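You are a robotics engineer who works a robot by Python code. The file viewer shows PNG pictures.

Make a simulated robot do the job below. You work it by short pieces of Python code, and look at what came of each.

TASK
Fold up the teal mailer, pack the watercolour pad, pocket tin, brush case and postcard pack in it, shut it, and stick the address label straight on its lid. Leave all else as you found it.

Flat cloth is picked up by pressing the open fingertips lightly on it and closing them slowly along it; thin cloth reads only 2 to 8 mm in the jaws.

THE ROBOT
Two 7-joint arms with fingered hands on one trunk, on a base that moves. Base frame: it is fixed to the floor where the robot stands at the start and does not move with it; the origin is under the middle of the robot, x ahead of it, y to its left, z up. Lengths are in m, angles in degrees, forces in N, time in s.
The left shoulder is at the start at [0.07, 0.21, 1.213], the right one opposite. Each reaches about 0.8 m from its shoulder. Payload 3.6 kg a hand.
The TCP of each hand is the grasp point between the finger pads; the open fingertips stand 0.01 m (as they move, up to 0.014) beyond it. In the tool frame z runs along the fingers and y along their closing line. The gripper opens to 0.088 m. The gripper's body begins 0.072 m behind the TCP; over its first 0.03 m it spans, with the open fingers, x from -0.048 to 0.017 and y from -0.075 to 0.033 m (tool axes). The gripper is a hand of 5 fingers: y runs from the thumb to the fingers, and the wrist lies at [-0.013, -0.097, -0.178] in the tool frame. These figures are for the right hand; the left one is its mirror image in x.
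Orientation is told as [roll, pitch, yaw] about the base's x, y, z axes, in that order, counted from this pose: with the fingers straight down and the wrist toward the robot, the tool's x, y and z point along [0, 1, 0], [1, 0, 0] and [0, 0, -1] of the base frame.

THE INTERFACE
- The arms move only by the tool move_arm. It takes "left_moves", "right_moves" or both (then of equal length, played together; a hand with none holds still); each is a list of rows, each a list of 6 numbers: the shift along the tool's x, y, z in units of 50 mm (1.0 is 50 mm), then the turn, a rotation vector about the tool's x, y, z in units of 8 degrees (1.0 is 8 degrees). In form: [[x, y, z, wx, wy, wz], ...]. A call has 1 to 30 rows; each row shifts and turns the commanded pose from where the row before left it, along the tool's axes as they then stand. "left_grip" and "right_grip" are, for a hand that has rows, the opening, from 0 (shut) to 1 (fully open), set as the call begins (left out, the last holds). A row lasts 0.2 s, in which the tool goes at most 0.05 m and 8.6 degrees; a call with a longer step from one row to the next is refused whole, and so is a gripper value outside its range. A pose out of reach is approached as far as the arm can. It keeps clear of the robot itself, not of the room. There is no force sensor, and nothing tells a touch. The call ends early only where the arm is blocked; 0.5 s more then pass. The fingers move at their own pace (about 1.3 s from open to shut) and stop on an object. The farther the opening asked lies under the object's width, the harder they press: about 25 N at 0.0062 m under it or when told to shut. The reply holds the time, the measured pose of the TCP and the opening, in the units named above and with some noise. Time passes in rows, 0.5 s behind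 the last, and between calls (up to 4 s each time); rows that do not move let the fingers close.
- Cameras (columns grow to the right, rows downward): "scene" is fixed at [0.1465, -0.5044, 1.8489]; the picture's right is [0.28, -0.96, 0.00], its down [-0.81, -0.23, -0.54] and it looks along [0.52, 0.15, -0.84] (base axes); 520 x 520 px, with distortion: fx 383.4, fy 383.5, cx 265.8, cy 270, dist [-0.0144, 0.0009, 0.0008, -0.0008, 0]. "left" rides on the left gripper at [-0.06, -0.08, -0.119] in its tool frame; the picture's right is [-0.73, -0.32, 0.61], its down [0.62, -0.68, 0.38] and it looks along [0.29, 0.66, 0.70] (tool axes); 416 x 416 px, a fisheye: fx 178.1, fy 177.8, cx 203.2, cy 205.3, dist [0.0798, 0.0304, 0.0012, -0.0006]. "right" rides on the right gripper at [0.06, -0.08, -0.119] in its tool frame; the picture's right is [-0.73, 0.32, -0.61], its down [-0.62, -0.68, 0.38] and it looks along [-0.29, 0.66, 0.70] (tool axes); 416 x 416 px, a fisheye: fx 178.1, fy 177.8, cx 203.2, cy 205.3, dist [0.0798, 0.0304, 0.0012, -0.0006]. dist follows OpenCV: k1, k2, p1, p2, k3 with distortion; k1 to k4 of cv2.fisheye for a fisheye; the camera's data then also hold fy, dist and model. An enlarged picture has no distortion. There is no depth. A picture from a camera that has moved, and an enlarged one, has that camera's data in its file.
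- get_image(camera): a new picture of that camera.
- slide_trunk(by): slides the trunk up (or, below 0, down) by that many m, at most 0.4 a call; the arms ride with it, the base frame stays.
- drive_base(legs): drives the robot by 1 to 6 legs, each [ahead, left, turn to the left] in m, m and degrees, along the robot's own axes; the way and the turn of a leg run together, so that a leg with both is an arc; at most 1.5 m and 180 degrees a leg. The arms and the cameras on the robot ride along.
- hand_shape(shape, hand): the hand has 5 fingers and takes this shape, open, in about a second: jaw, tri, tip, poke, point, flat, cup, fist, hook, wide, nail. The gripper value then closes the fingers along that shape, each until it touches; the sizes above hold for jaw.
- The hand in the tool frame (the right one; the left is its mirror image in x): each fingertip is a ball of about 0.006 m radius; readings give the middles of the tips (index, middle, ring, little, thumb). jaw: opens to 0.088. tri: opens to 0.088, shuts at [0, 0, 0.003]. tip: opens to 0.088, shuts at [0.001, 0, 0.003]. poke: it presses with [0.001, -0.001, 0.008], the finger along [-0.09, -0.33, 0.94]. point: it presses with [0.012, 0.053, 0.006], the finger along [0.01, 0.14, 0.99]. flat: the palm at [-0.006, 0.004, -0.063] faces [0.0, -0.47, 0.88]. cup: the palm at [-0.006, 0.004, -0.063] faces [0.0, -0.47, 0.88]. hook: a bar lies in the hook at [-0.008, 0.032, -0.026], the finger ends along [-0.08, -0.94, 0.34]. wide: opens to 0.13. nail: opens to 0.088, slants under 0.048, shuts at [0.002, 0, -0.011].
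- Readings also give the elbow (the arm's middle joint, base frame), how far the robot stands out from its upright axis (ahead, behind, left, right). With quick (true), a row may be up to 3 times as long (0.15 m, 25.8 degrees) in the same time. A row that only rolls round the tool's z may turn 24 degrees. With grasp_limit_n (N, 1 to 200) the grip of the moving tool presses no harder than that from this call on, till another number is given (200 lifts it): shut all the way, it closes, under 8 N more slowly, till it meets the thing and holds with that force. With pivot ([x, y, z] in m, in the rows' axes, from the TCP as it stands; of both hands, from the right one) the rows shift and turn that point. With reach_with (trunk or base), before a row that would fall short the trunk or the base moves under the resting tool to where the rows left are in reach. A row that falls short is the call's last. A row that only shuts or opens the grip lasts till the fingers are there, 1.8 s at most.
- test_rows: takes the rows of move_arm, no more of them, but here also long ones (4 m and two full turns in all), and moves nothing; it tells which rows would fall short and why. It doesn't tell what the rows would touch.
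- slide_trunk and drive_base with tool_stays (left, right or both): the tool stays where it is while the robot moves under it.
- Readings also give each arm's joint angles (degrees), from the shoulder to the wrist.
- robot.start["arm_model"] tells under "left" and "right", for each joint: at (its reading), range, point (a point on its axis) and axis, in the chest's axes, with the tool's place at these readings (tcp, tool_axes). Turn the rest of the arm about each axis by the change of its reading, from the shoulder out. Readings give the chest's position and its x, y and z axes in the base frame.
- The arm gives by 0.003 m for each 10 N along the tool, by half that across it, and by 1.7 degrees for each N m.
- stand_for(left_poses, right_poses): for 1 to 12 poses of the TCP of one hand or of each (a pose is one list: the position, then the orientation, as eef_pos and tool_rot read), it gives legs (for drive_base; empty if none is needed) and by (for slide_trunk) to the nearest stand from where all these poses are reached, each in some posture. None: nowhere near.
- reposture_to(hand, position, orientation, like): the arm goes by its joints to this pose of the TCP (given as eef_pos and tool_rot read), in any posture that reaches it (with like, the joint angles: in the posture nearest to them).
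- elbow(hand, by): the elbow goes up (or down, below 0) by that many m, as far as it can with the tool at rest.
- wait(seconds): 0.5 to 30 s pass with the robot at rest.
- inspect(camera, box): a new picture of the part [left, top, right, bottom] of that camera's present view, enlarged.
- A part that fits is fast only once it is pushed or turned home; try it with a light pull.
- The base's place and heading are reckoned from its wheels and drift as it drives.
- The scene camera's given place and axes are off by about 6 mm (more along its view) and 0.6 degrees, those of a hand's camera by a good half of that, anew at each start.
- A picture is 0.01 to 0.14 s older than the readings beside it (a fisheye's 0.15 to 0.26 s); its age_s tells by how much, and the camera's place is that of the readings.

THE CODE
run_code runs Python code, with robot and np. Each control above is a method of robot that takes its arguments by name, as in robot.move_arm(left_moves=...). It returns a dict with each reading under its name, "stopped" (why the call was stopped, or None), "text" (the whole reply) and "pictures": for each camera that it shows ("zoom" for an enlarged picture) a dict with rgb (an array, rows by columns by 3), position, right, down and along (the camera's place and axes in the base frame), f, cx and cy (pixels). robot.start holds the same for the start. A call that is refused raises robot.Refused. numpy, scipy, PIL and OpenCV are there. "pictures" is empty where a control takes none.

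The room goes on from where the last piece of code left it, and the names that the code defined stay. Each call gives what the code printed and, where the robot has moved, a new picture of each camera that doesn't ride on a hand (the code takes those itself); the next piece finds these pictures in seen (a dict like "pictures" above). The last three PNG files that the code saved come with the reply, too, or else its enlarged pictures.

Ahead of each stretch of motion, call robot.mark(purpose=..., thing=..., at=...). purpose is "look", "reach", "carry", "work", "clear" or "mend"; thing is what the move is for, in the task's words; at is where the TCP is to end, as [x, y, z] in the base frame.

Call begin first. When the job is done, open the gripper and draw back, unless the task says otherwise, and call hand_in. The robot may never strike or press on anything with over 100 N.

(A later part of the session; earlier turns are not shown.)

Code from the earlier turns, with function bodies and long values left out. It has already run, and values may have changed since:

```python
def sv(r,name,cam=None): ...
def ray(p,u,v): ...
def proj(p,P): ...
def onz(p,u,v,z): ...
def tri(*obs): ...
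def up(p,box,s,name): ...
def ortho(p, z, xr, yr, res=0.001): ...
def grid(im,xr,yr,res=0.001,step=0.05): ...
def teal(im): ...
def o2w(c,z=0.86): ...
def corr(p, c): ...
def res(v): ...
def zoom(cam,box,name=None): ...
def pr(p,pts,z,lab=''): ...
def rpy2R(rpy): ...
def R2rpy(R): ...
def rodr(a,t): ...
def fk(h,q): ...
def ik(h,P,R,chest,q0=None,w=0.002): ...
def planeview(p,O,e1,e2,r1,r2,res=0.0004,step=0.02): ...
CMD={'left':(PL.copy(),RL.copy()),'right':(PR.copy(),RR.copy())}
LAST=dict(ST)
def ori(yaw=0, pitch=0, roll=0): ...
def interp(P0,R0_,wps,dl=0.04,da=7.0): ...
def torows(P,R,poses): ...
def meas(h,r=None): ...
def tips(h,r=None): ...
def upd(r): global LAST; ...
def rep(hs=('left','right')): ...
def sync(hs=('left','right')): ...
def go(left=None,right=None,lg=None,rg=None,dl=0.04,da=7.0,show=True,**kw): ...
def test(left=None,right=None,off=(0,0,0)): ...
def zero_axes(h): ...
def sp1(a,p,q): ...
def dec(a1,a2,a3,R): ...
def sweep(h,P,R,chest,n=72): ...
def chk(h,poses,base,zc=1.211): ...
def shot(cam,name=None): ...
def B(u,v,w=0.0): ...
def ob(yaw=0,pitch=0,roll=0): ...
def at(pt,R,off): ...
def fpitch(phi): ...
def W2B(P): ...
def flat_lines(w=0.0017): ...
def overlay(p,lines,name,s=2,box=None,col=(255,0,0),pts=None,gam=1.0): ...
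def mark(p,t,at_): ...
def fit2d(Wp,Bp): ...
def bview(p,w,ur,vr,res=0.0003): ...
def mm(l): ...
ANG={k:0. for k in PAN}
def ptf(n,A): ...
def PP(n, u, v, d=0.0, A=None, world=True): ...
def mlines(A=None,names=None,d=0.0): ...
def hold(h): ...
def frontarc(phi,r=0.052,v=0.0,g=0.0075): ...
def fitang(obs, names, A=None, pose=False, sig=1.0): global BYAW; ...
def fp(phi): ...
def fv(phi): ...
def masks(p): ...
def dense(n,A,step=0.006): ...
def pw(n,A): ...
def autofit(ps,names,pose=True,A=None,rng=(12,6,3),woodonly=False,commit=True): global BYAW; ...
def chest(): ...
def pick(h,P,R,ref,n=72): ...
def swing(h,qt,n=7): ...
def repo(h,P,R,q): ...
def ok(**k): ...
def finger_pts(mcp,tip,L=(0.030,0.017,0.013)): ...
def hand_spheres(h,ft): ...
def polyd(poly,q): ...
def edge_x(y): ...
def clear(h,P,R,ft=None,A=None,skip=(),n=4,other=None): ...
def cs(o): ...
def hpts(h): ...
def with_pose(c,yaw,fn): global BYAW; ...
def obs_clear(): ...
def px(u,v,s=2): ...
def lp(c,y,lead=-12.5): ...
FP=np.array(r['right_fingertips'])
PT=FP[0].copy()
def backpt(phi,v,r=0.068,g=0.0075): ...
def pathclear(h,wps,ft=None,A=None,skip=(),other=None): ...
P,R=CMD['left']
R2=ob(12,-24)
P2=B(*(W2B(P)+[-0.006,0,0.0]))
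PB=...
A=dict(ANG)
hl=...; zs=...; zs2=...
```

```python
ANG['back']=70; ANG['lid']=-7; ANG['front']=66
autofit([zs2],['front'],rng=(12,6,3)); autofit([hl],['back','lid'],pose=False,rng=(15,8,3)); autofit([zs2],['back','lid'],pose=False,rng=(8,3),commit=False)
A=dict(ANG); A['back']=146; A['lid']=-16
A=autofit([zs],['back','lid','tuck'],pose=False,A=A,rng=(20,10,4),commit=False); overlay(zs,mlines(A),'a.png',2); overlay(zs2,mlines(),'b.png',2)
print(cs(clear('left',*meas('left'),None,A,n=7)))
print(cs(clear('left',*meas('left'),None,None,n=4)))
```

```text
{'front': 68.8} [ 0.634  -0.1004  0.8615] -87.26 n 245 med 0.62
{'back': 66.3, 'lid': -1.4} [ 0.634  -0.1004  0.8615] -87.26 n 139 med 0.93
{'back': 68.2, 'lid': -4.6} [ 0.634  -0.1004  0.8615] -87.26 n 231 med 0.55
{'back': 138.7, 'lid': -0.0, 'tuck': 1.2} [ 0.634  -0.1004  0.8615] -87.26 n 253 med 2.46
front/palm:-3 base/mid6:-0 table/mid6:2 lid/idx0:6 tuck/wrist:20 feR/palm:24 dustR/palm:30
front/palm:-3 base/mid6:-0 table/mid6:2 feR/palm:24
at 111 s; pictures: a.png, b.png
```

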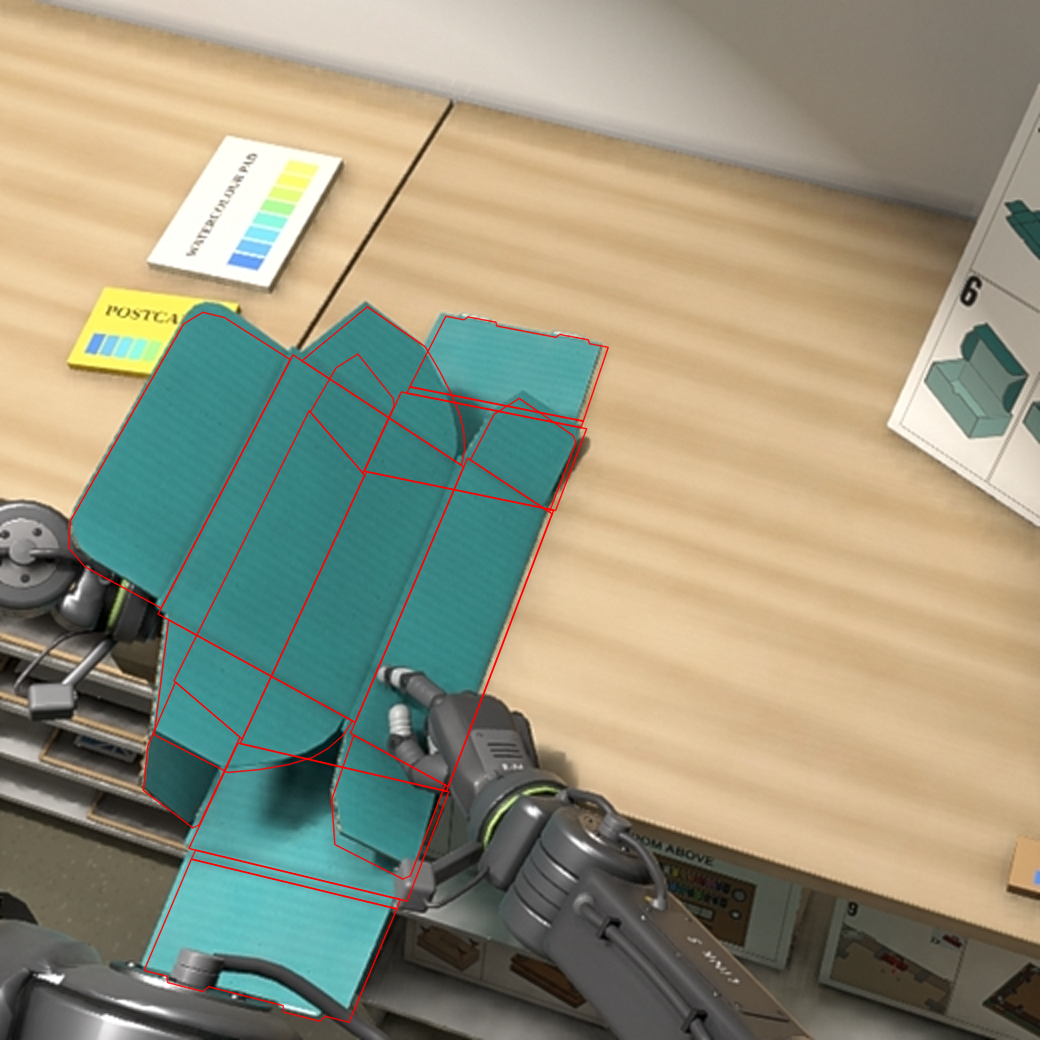

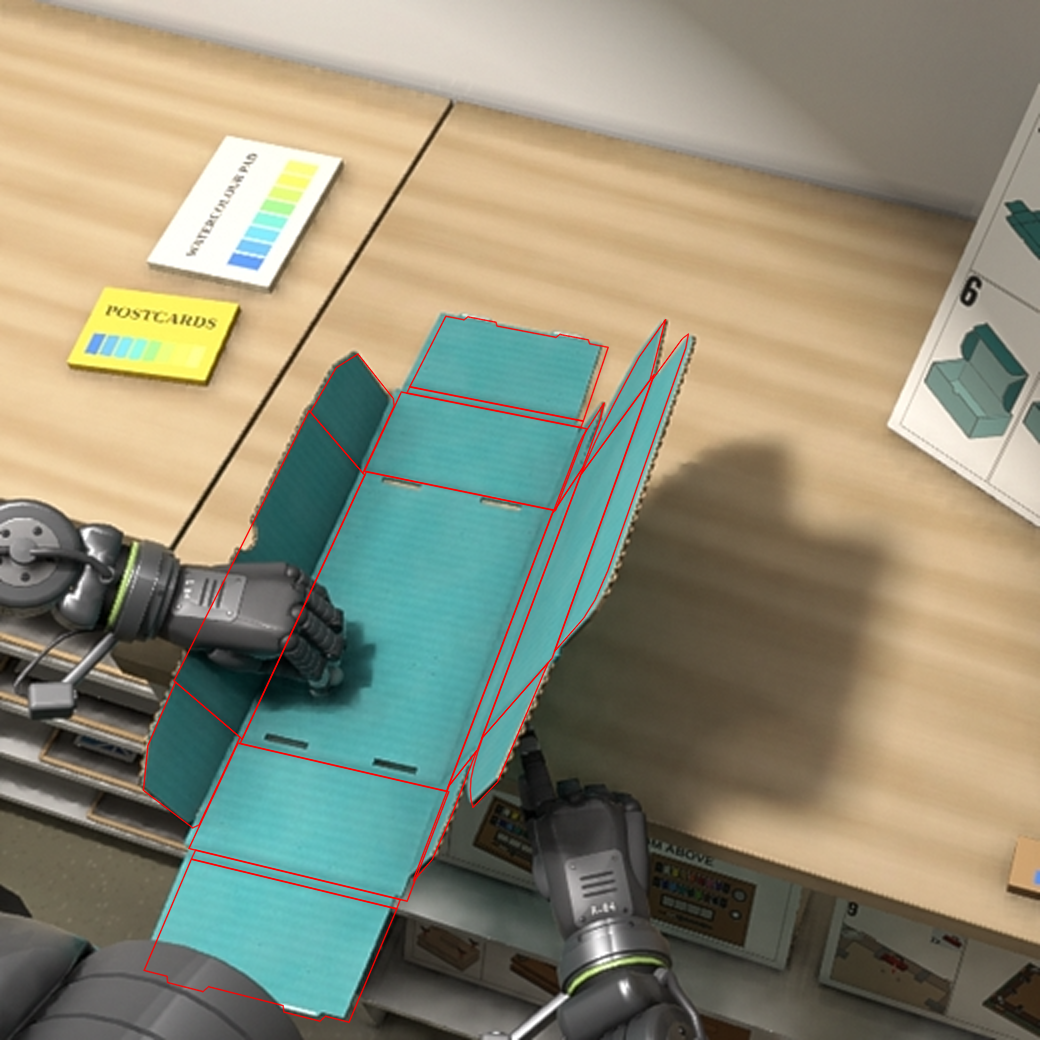

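```python
ANG['back']=68; ANG['lid']=-4; ANG['front']=69
def earpt(name,eps,phi,s=0.05,r=0.045,g=0.0075):
    A=dict(ANG); A[name]=eps; wall='back' if name[0]=='b' else 'front'; A[wall]=phi
    sg=1 if name[-1]=='L' else -1; su=1 if name[0]=='b' else -1
    return PP(name,su*(0.0715+r),sg*(0.1095+s),-g,A),A
RLh=ob(15,-12); PLh=B(-0.022,0.02,0.0088-(np.array(LAST['left_fingertips'])@RLh.T)[:2,2].min())
print(cs(clear('left',PLh,RLh,n=5)))
KB=[(-12,(28,-42,8)),(15,(28,-42,8)),(40,(26,-40,5)),(65,(20,-36,0)),(90,(12,-30,-6)),(110,(4,-24,-14)),(125,(0,-20,-20)),(140,(-2,-18,-24))]
EB=[]
for e,o in KB:
    p,A=earpt('beR',e,68+0.18*e*np.cos(np.radians(e))); A['beR']=max(e,0)
    P,R=at(p,ori(*o),PT); EB.append((P,R))
    print(e,np.round(W2B(p),3),cs(clear('right',P,R,FP,A,skip=('idx6',),n=5,other=(PLh,RLh))))
print(test(right=EB)[:200])
```

```text
base/idx6:0 table/idx6:2 front/palm:14 feR/cam:42 sideL/lit6:54
-12 [ 0.106 -0.157  0.035] beR/idx5:11 dustR/idx4:42 sideR/idx5:45 back/idx5:46 stripR/th4:54
15 [ 0.081 -0.16   0.045] beR/idx5:2 sideR/th2:37 innerR/th2:39 stripR/th2:39 dustR/idx4:40
40 [ 0.059 -0.153  0.052] beR/idx5:3 sideR/th2:33 innerR/th2:33 stripR/th2:33 dustR/ring0:40
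65 [ 0.044 -0.137  0.056] beR/idx5:3 dustR/palm:25 sideR/th2:40 stripR/th2:40 innerR/th2:41
90 [ 0.042 -0.117  0.061] beR/idx5:3 dustR/palm:17 back/idx5:45 sideR/th2:50 lid/idx5:53
110 [ 0.05  -0.099  0.064] beR/idx5:4 dustR/lit2:31 back/idx5:46 lid/idx5:51 sideR/th2:57
125 [ 0.06  -0.087  0.064] beR/idx5:5 dustR/lit2:37 back/idx5:43 lid/idx5:49 table/idx6:57
140 [ 0.073 -0.076  0.06 ] beR/idx5:5 back/idx5:36 dustR/ring2:39 lid/idx5:44 table/idx6:53
every row is in reach
right fingertips at the last pose, as now bent (base frame): [[0.561, -0.178, 0.92], [0.489, -0.174, 0.951], [0.484, -0.183, 0.96], [0.482, -0.191, 0.967], [0.53, -0.164, 0.931]]
at 111 s; pictures: scene
```

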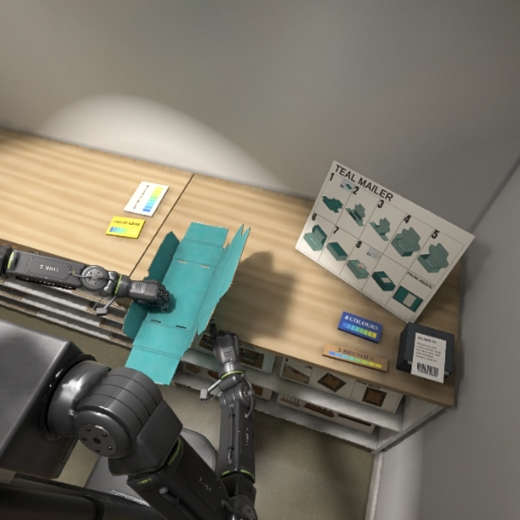

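```python
KB=[(-14,(28,-42,8)),(15,(28,-42,8)),(40,(26,-40,5)),(65,(20,-36,0)),(90,(12,-32,-6)),(110,(5,-28,-14)),(125,(2,-25,-20)),(140,(0,-22,-24))]
EB=[]
for e,o in KB:
    p,A=earpt('beR',e,68+0.13*e*np.cos(np.radians(e)),r=0.033); A['beR']=max(e,0)
    P,R=at(p,ori(*o),PT); EB.append((P,R))
    print(e,np.round(W2B(p),3),cs(clear('right',P,R,FP,A,skip=('idx6',),n=3,other=(PLh,RLh))))
sync(('left',)); Pl,Rl=CMD['left']; CMD['left']=(Pl-np.array([3.3,1.1,6.0])/1000,Rl)
off_l=np.array([0.003,0,0])
lw=[(Pl+[-0.003,0,0.008],Rl,0.02),(PLh+[0,0,0.01]-off_l,RLh,0.03),(PLh+[0,0,-0.007]-off_l,RLh,0.008)]
print(pathclear('right',EB[:1],FP))
mark('reach','teal mailer back ear',EB[0][0])
if ok(left=lw) and ok(right=EB):
    go(left=lw,right=[EB[0]+(0.02,)])
    print(W2B(tips('left'))[:2])
    mark('work','teal mailer back ear',EB[-1][0])
    go(left=hold('left'),right=EB[1:],dl=0.012,da=5)
    print(W2B(tips('right'))[0])
    ANG['beR']=138; ANG['back']=55
    zs=zoom('scene',[130,240,260,370]); overlay(zs,mlines(),'a.png',2)
    hr=shot('right'); overlay(hr,mlines(),'b.png',2,gam=0.7)
    hl=shot('left'); overlay(hl,mlines(),'c.png',2,gam=0.7)
```

```text
-14 [ 0.103 -0.156  0.023] beR/idx5:13 sideR/idx5:35 stripR/th4:46
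15 [ 0.078 -0.16   0.034] beR/idx5:2 sideR/th2:27 innerR/th2:29
40 [ 0.057 -0.153  0.041] beR/idx5:3 innerR/th2:22 stripR/th2:22
65 [ 0.042 -0.137  0.046] beR/idx5:3 sideR/th2:29 stripR/th2:29
90 [ 0.038 -0.117  0.05 ] beR/idx5:3 dustR/palm:24 sideR/th2:37
110 [ 0.042 -0.099  0.053] beR/idx5:4 dustR/palm:33 sideR/th2:42
125 [ 0.05  -0.087  0.053] beR/idx5:5 dustR/lit2:36 back/idx5:42
140 [ 0.06  -0.076  0.05 ] beR/idx5:5 dustR/lit2:35 back/idx5:36
beR/idx6:13 at 8/9
left pos [ 0.6524 -0.0781  0.8698] rpy [-0.3, -11.9, -72.0] err mm [ 2.5 -0.6  6.1] deg [0.  0.3 0.2] w 0.0 q [77.8, 21.3, -122.6, 81.5, -44.1, 5.6, 122.9]
right pos [ 0.4548 -0.2407  0.8463] rpy [8.3, -42.2, 27.7] err mm [ 0.1 -1.9 -0.5] deg [ 0.3 -0.1 -0.1] w 0.0805 q [-41.2, 37.2, -10.4, 108.9, -10.3, 22.2, 34.5]
t 112.9 stopped None chest [0.1527, -0.051, 1.2843] base [0.1546, -0.0508, -0.1]
[[-0.0225  0.0141  0.0069]
 [-0.0296  0.0257  0.0083]]
left pos [ 0.6524 -0.0777  0.8698] rpy [-0.5, -12.1, -71.8] err mm [ 2.5 -0.2  6.1] deg [-0.2  0.4  0.4] w 0.0 q [77.8, 21.2, -122.7, 81.5, -44.0, 5.5, 123.0]
right pos [ 0.5118 -0.1762  0.8939] rpy [-24.1, -22.2, 0.2] err mm [ 2.4 -0.4 -1.1] deg [-0.1 -0.2  0.2] w 0.0805 q [-24.6, 6.8, -35.0, 123.5, -62.9, -63.7, 38.4]
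t 118.3 stopped None chest [0.152, -0.0491, 1.2825] base [0.1546, -0.0508, -0.1]
[ 0.062  -0.0748  0.0494]
at 118 s; pictures: scene, a.png, b.png, c.png
```

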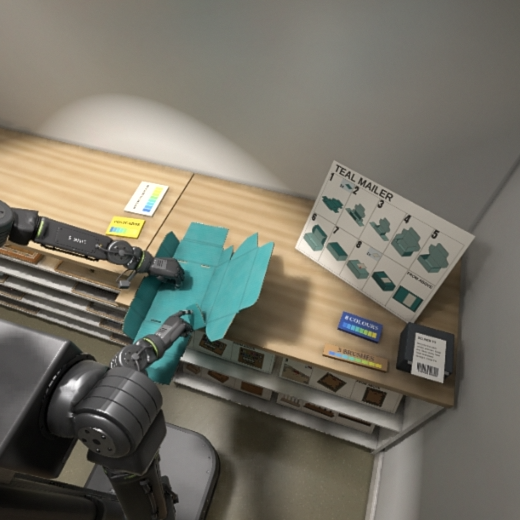

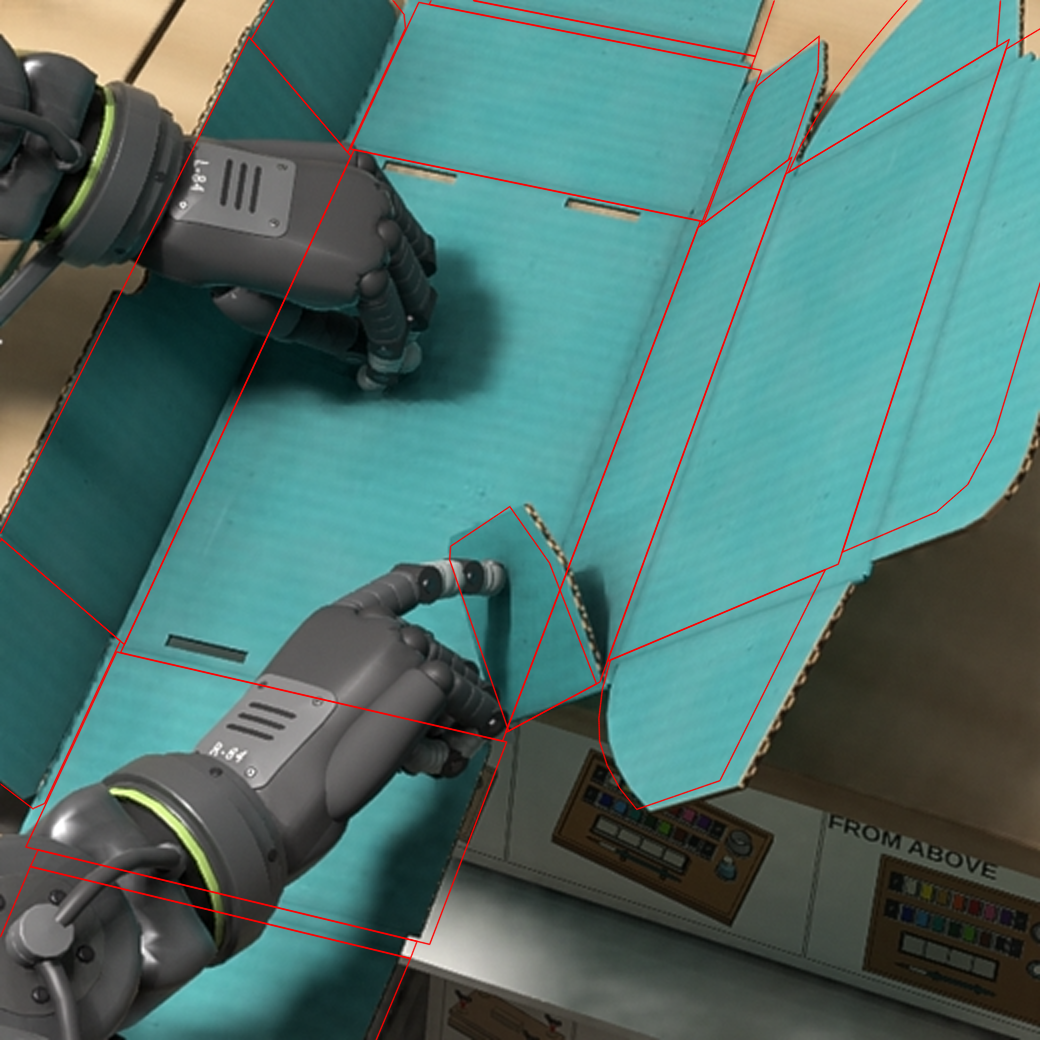

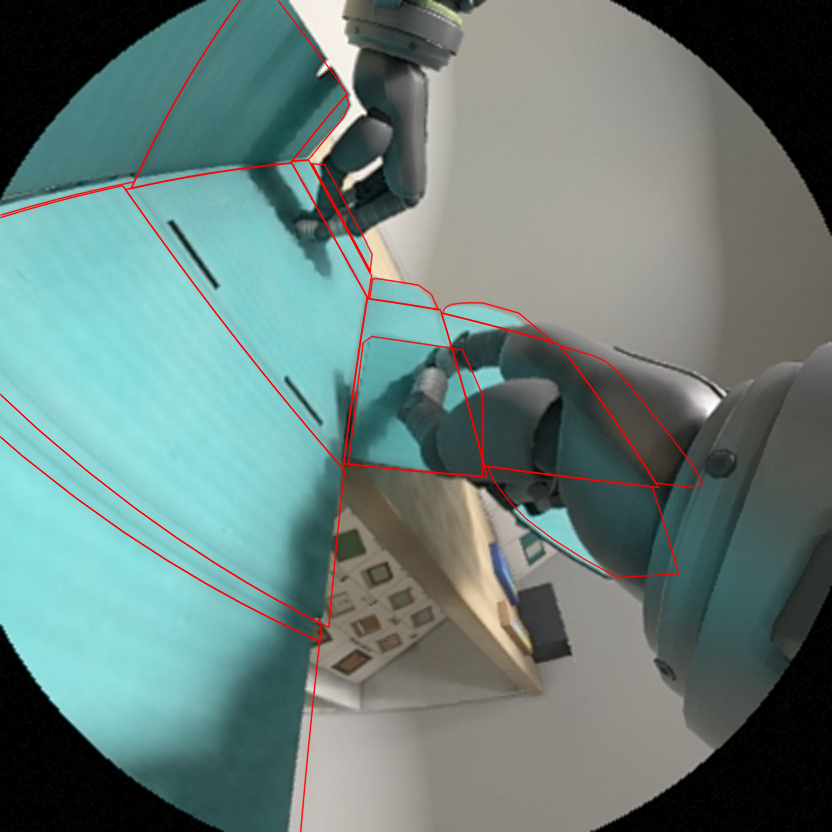

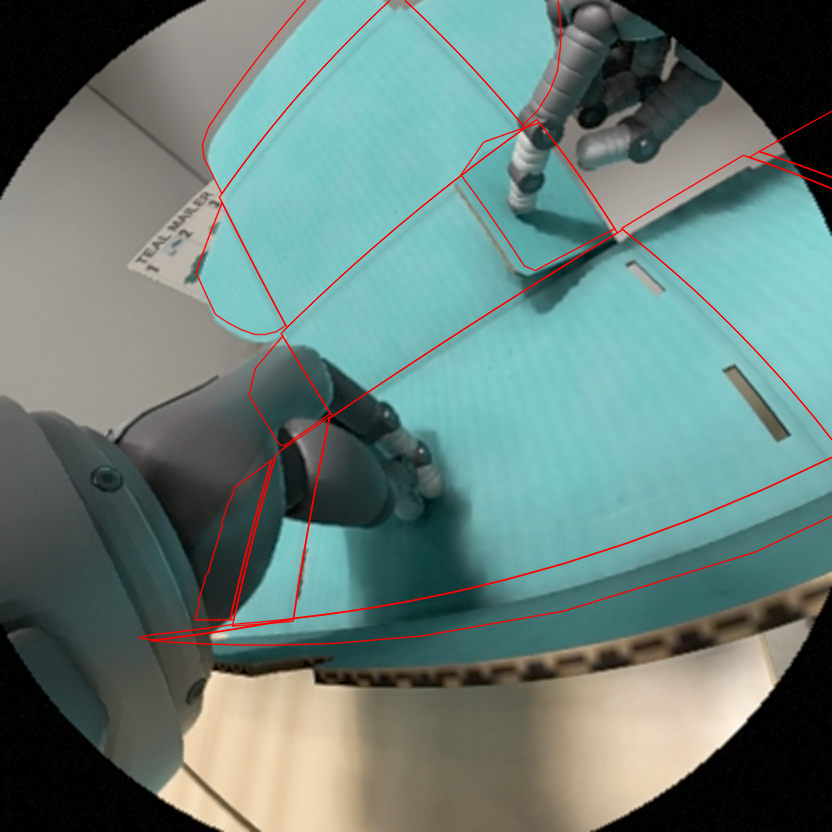

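```python
upd(robot.wait(seconds=6))
rw=[EB[6],EB[5],EB[4],at(B(0.025,-0.145,0.05),ori(15,-34,0),PT),at(B(0.02,-0.175,0.055),ori(15,-36,0),PT)]
mark('clear','teal mailer back ear',rw[-1][0])
go(left=hold('left'),right=rw,dl=0.02)
ANG['beR']=76; ANG['back']=68
zs=zoom('scene',[130,240,260,370]); overlay(zs,mlines(),'a.png',2)
hr=shot('right'); overlay(hr,mlines(),'b.png',2,gam=0.7)
hl=shot('left'); overlay(hl,mlines(),'c.png',2,gam=0.7)
```

```text
left pos [ 0.6524 -0.0778  0.8698] rpy [-0.5, -12.0, -71.8] err mm [ 2.5 -0.3  6.1] deg [-0.2  0.5  0.4] w 0.0 q [77.9, 21.3, -122.7, 81.5, -44.0, 5.5, 123.0]
right pos [ 0.4222 -0.1517  0.8852] rpy [-0.3, -36.0, 15.1] err mm [0.5 0.  1.2] deg [-0.2 -0.1 -0.1] w 0.0002 q [-43.4, 31.1, -32.5, 127.6, -82.7, -28.6, 87.3]
t 126.6 stopped None chest [0.1521, -0.0505, 1.2831] base [0.1546, -0.0508, -0.1]
at 127 s; pictures: scene, a.png, b.png, c.png
```

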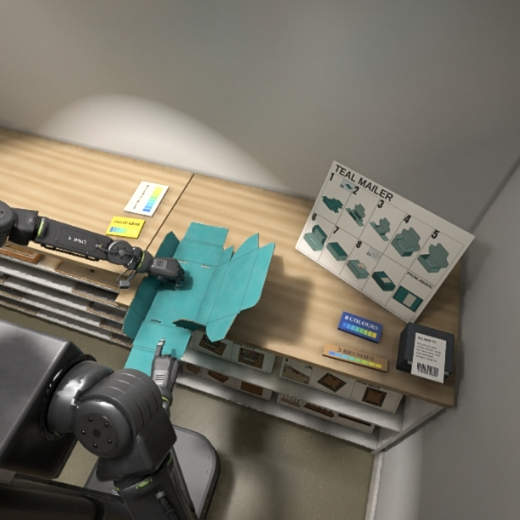

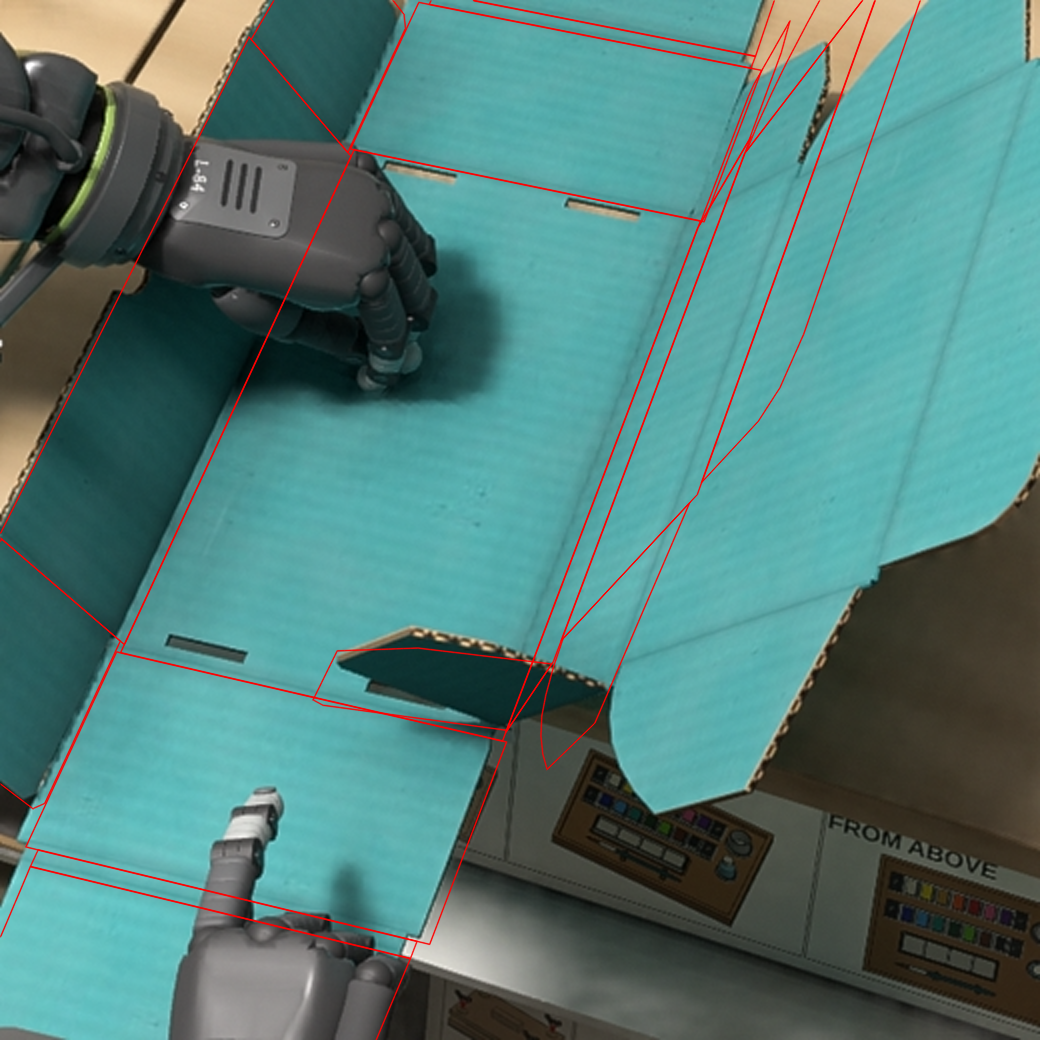

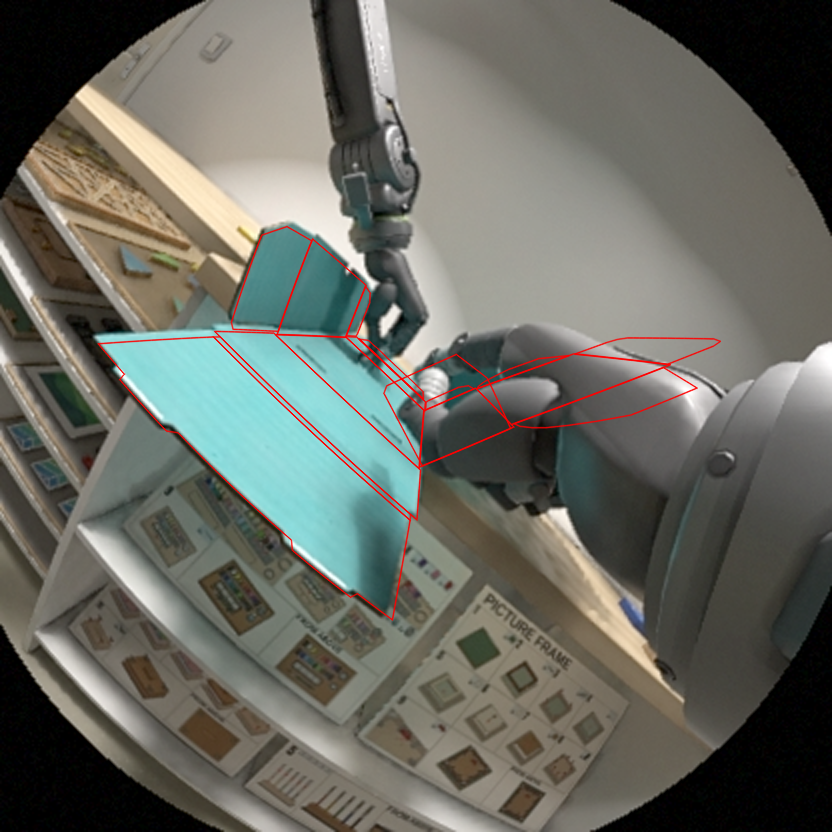

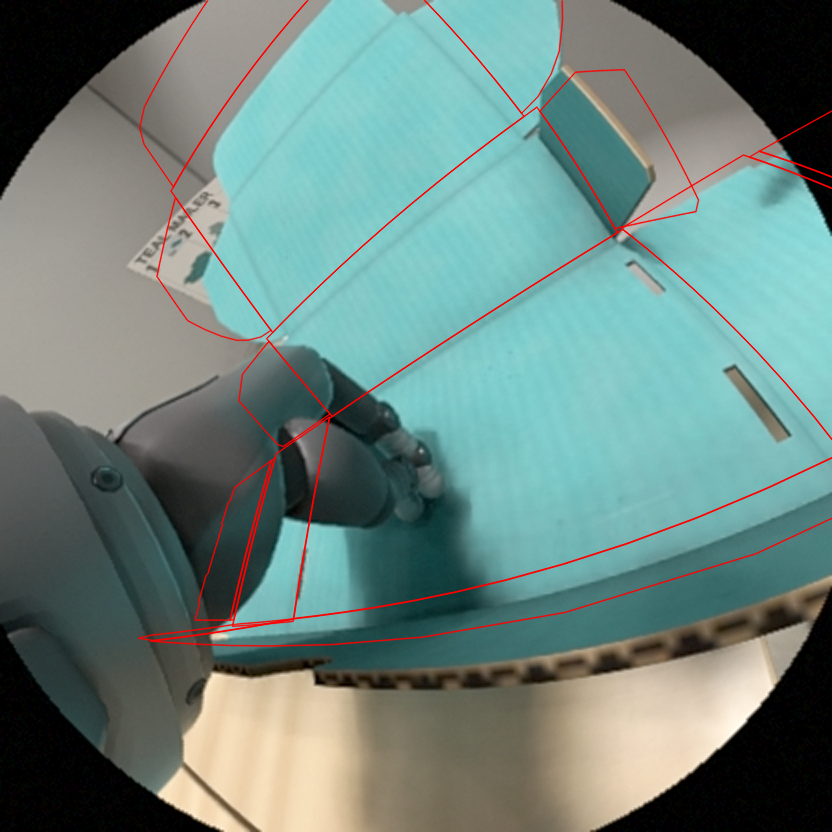

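```python
ANG['back']=53; ANG['lid']=-6; ANG['beR']=85
zw=zoom('scene',[100,190,320,410]); ANG['beR']=85
autofit([zw],['back','lid','front'],rng=(12,6,3))
ANG.update(fitang([(zs,px(411,628),'beR',(128,-177)),(zs,px(336,657),'beR',(78,-177)),(hl,px(562,66),'beR',(128,-177)),(hl,px(651,170),'beR',(78,-177))],['beR']))
overlay(zs,mlines(),'a.png',2); overlay(zw,mlines(),'b.png',2)
```

```text
{'back': 49.4, 'lid': -1.9, 'front': 72.6} [ 0.6342 -0.096   0.8615] -87.24 n 293 med 0.44
{'beR': np.float64(84.2)} [ 0.6342 -0.096   0.8615] -87.24 res [-4.1 -2.  -1.7 -1.2  0.4 -1.8 -1.5 -3.2]
at 127 s; pictures: a.png, b.png
```

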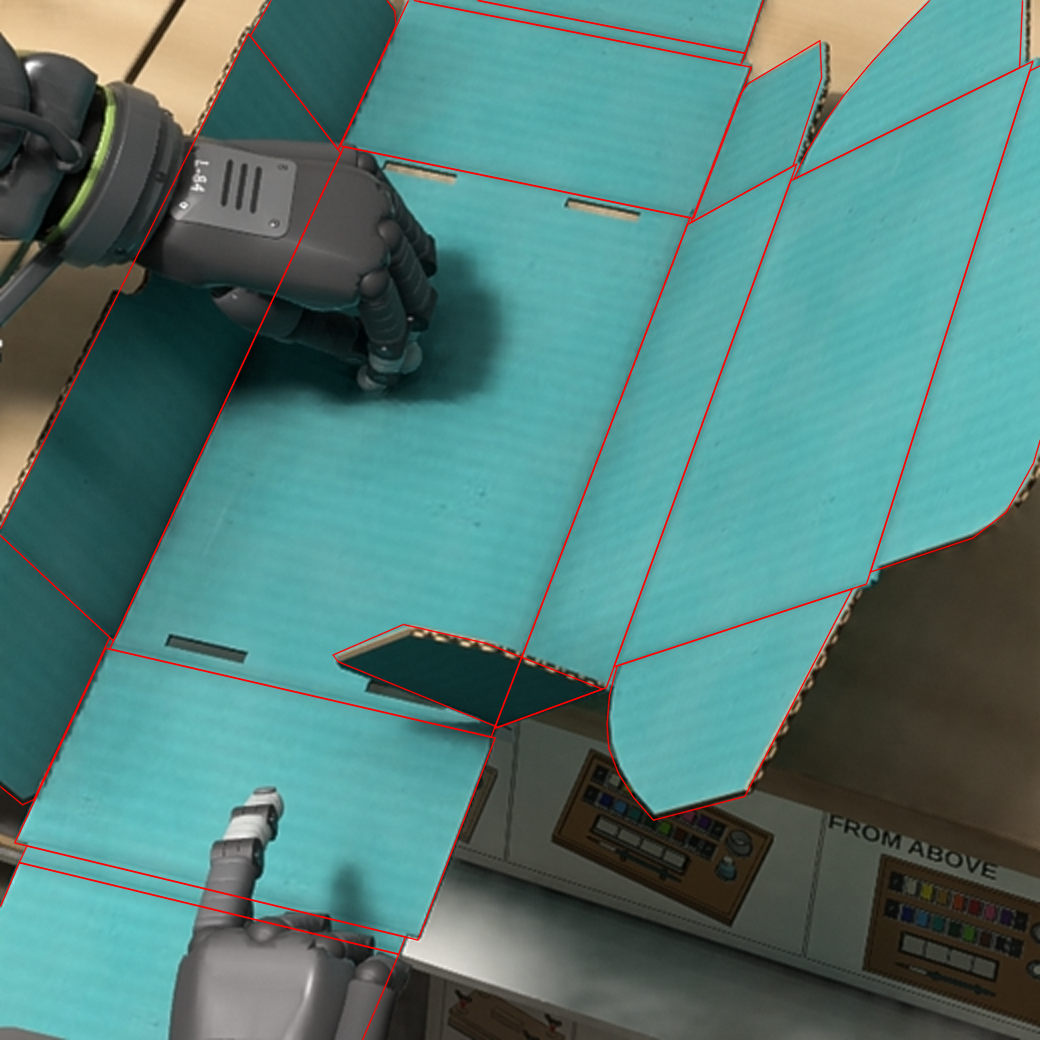

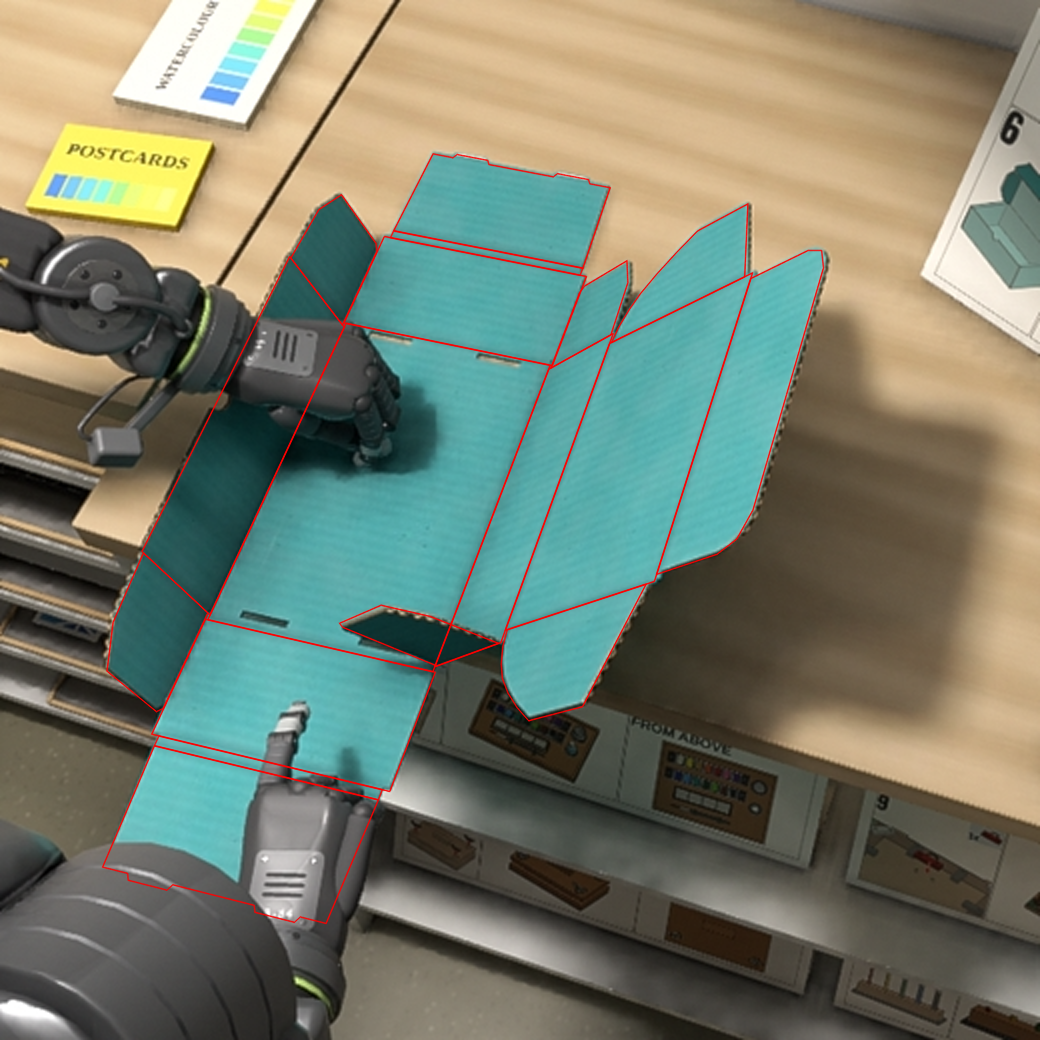

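```python
errL=meas('left')[0]-CMD['left'][0]
mark('reach','teal mailer front ear',B(-0.10,-0.16,0.035))
r=upd(robot.drive_base(legs=[[-0.09,0.02,0]],tool_stays='both')); rep()
print(W2B(tips('left'))[:2])
zw=zoom('scene',[100,190,320,410]); autofit([zw],['back','lid','front'],rng=(8,4,3))
hr=shot('right'); overlay(hr,mlines(),'b.png',2,gam=0.7)
hl=shot('left'); overlay(hl,mlines(),'c.png',2,gam=0.7)
```

```text
left pos [ 0.6514 -0.0773  0.8696] rpy [-0.6, -12.0, -71.9] err mm [1.5 0.2 5.9] deg [-0.2  0.6  0.2] w 0.0 q [67.2, 9.6, -102.5, 47.6, -44.4, 28.7, 110.9]
right pos [ 0.4221 -0.1541  0.885 ] rpy [-0.3, -36.0, 15.1] err mm [ 0.4 -2.4  1. ] deg [-0.2 -0.1 -0.1] w 0.0002 q [-26.7, 34.4, -31.7, 123.7, -56.6, -28.9, 73.7]
t 129.2 stopped None chest [0.0616, -0.0305, 1.2827] base [0.0619, -0.0299, -0.1]
[[-0.0199  0.0126  0.007 ]
 [-0.026   0.0243  0.008 ]]
{'back': 49.4, 'lid': -1.8, 'front': 72.4} [ 0.6334 -0.0956  0.8615] -87.05 n 306 med 0.43
at 129 s; pictures: scene, b.png, c.png
```

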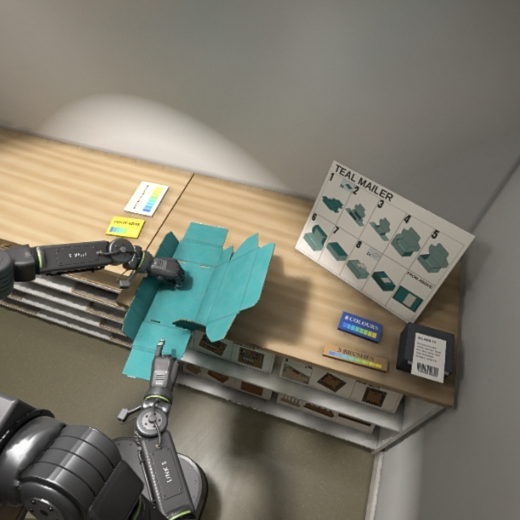

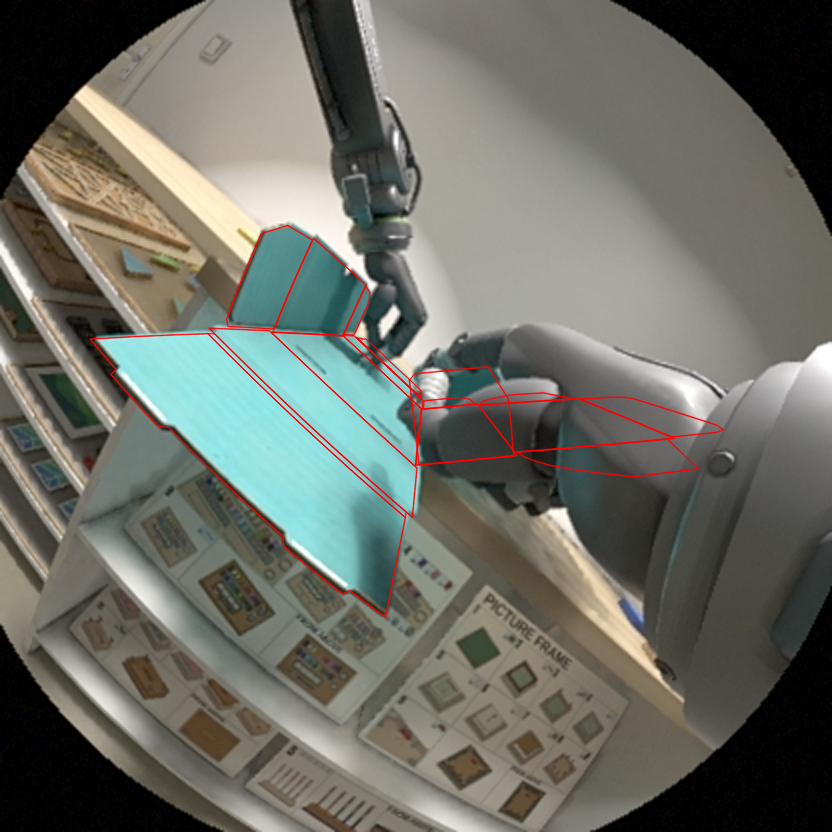

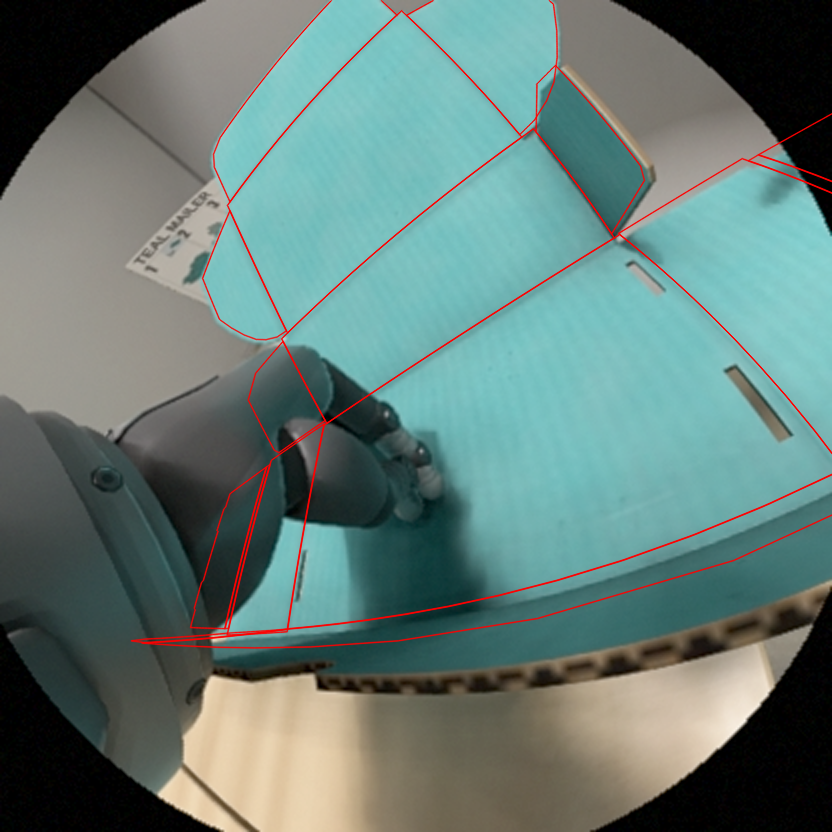

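```python
ANG['front']=69
KF=[(-14,(-18,-36,-12)),(15,(-16,-36,-10)),(40,(-10,-36,-5)),(65,(-2,-36,0)),(90,(8,-34,6)),(110,(16,-32,12)),(125,(22,-30,16)),(142,(26,-28,20))]
EF=[]
for e,o in KF:
    p,A=earpt('feR',e,69+0.10*e*np.cos(np.radians(e)),r=0.033); A['feR']=max(e,0)
    P,R=at(p,ori(*o),PT); EF.append((P,R))
    print(e,np.round(W2B(p),3),cs(clear('right',P,R,FP,A,skip=('idx6',),n=4,other=meas('left'))))
app=[at(B(-0.05,-0.2,0.045),ori(-5,-36,-6),PT),at(B(-0.10,-0.195,0.035),ori(-16,-36,-10),PT),EF[0]]
print(pathclear('right',app,FP,other=meas('left')))
print(test(right=app+EF[1:])[:200])
```

```text
-14 [-0.102 -0.156  0.024] feR/idx5:12 innerR/ring2:31 sideR/idx5:35 stripR/ring2:38
15 [-0.077 -0.16   0.034] feR/idx5:1 innerR/ring4:24 sideR/th2:29 stripR/mid2:30
40 [-0.057 -0.153  0.041] feR/idx5:2 innerR/th2:24 stripR/th2:24 sideR/th2:25
65 [-0.042 -0.137  0.046] feR/idx5:3 innerR/mid4:28 sideR/th2:29 stripR/th2:29
90 [-0.037 -0.117  0.05 ] feR/idx5:4 sideR/mid4:33 stripR/ring4:34 innerR/ring4:35
110 [-0.04  -0.099  0.052] feR/idx5:4 beR/palm:13 sideR/ring4:34 stripR/th0:43
125 [-0.047 -0.087  0.051] beR/lit2:-2 feR/idx5:5 sideR/ring4:34 base/ring2:37
142 [-0.058 -0.075  0.048] beR/palm:-7 feR/idx5:6 sideR/ring4:30 base/ring4:31
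feR/idx6:9 at 17/21
right hand would fall short: row 3 (row 3: the arm would meet the robot's body; short by 0.029 m and 3.0 degrees; another posture of the arm reaches the last pose; with reach_with the robot looks for
at 129 s; pictures: scene
```

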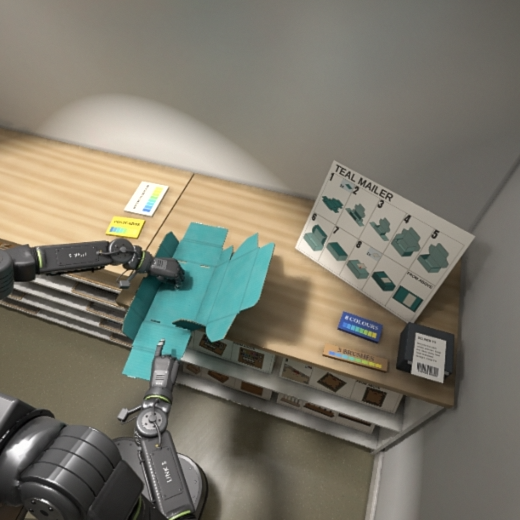

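```python
KF=[(-13,0.058,(2,-34,0)),(15,0.057,(2,-34,0)),(40,0.054,(2,-34,0)),(65,0.052,(4,-34,0)),(90,0.05,(8,-34,2)),(110,0.05,(10,-32,5)),(125,0.05,(12,-30,6)),(143,0.05,(12,-28,6))]
EF=[]
for e,s,o in KF:
    p,A=earpt('feR',e,69+0.10*e*np.cos(np.radians(e)),r=0.033,s=s); A['feR']=max(e,0)
    P,R=at(p,ori(*o),PT); EF.append((P,R))
    print(e,np.round(W2B(p),3),cs(clear('right',P,R,FP,A,skip=('idx6',),n=4,other=meas('left'))))
app=[at(B(-0.05,-0.195,0.045),ori(8,-35,0),PT),at(B(-0.10,-0.195,0.033),ori(2,-34,0),PT),EF[0]]
print(pathclear('right',app,FP,other=meas('left')))
print(test(right=app+EF[1:])[:200])
```

```text
-13 [-0.103 -0.164  0.024] feR/idx3:6 innerR/ring4:11 stripR/mid2:24 sideR/mid2:26
15 [-0.075 -0.166  0.035] feR/idx4:-2 innerR/mid4:20 stripR/th2:27 sideR/th2:30
40 [-0.054 -0.156  0.041] feR/idx5:1 innerR/th2:26 stripR/th2:27 sideR/th2:29
65 [-0.04  -0.138  0.046] feR/idx5:2 sideR/th2:31 stripR/th2:31 innerR/mid4:31
90 [-0.037 -0.117  0.05 ] feR/idx5:4 sideR/mid4:34 stripR/mid4:35 innerR/ring4:37
110 [-0.04  -0.099  0.052] feR/idx5:4 beR/lit2:27 sideR/mid4:37 stripR/th0:44
125 [-0.047 -0.087  0.051] feR/idx5:5 beR/lit2:17 sideR/mid4:39 front/idx5:42
143 [-0.059 -0.074  0.048] feR/idx5:5 beR/lit2:21 front/idx5:33 sideR/mid4:38
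feR/idx3:7 at 18/19
every row is in reach
right fingertips at the last pose, as now bent (base frame): [[0.557, -0.042, 0.909], [0.49, -0.08, 0.922], [0.489, -0.094, 0.924], [0.49, -0.104, 0.926], [0.522, -0.047, 0.917]]
at 129 s; pictures: scene
```

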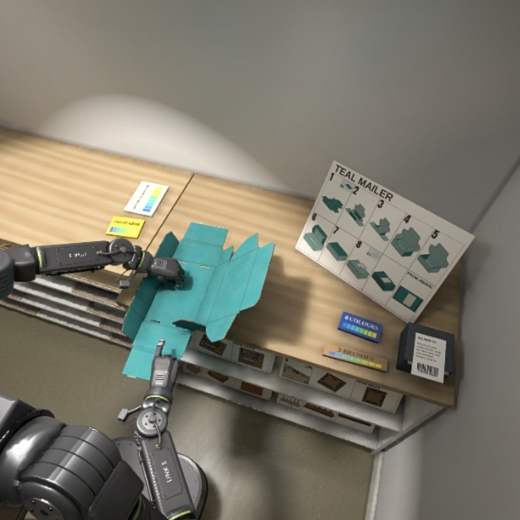

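```python
mark('reach','teal mailer front ear',EF[0][0])
go(left=hold('left'),right=app,dl=0.025,show=False)
mark('work','teal mailer front ear',EF[-1][0])
go(left=hold('left'),right=EF[1:],dl=0.012,da=5)
zs0=zoom('scene',[110,240,240,370])
rw=[EF[6],EF[5],EF[4],at(B(-0.025,-0.145,0.05),ori(10,-34,0),PT),at(B(-0.005,-0.175,0.055),ori(15,-36,0),PT)]
mark('clear','teal mailer front ear',rw[-1][0])
go(left=hold('left'),right=rw,dl=0.02)
A=dict(ANG); A['feR']=138; A['front']=60; overlay(zs0,mlines(A),'a.png',2)
ANG['feR']=80; ANG['front']=62
zs=zoom('scene',[110,240,240,370]); overlay(zs,mlines(),'b.png',2)
hl=shot('left'); overlay(hl,mlines(),'c.png',2,gam=0.7)
```

```text
left pos [ 0.6519 -0.0784  0.8701] rpy [-0.3, -11.8, -71.9] err mm [ 2.  -0.9  6.4] deg [0.1 0.3 0.3] w 0.0 q [67.5, 9.7, -102.8, 48.1, -44.6, 28.3, 111.3]
right pos [ 0.5136 -0.0639  0.8826] rpy [5.5, -27.9, 12.1] err mm [ 0.2 -1.7  0.2] deg [-0.5  0.  -0.1] w 0.0806 q [1.2, 24.0, -45.9, 112.1, -27.9, -43.6, 56.7]
t 136.3 stopped None chest [0.0649, -0.0301, 1.284] base [0.062, -0.0299, -0.1]
left pos [ 0.6519 -0.0784  0.8701] rpy [-0.3, -11.8, -71.9] err mm [ 2.  -0.9  6.4] deg [0.1 0.3 0.3] w 0.0 q [67.5, 9.7, -102.7, 48.0, -44.5, 28.4, 111.2]
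right pos [ 0.4209 -0.1222  0.8838] rpy [-0.1, -36.0, 15.0] err mm [ 1.   0.3 -0.2] deg [-0.1 -0.  -0.1] w 0.0001 q [-22.8, 32.5, -38.6, 122.9, -58.7, -33.9, 73.5]
t 138.2 stopped None chest [0.0629, -0.0295, 1.2827] base [0.062, -0.0299, -0.1]
at 138 s; pictures: scene, a.png, b.png, c.png
```

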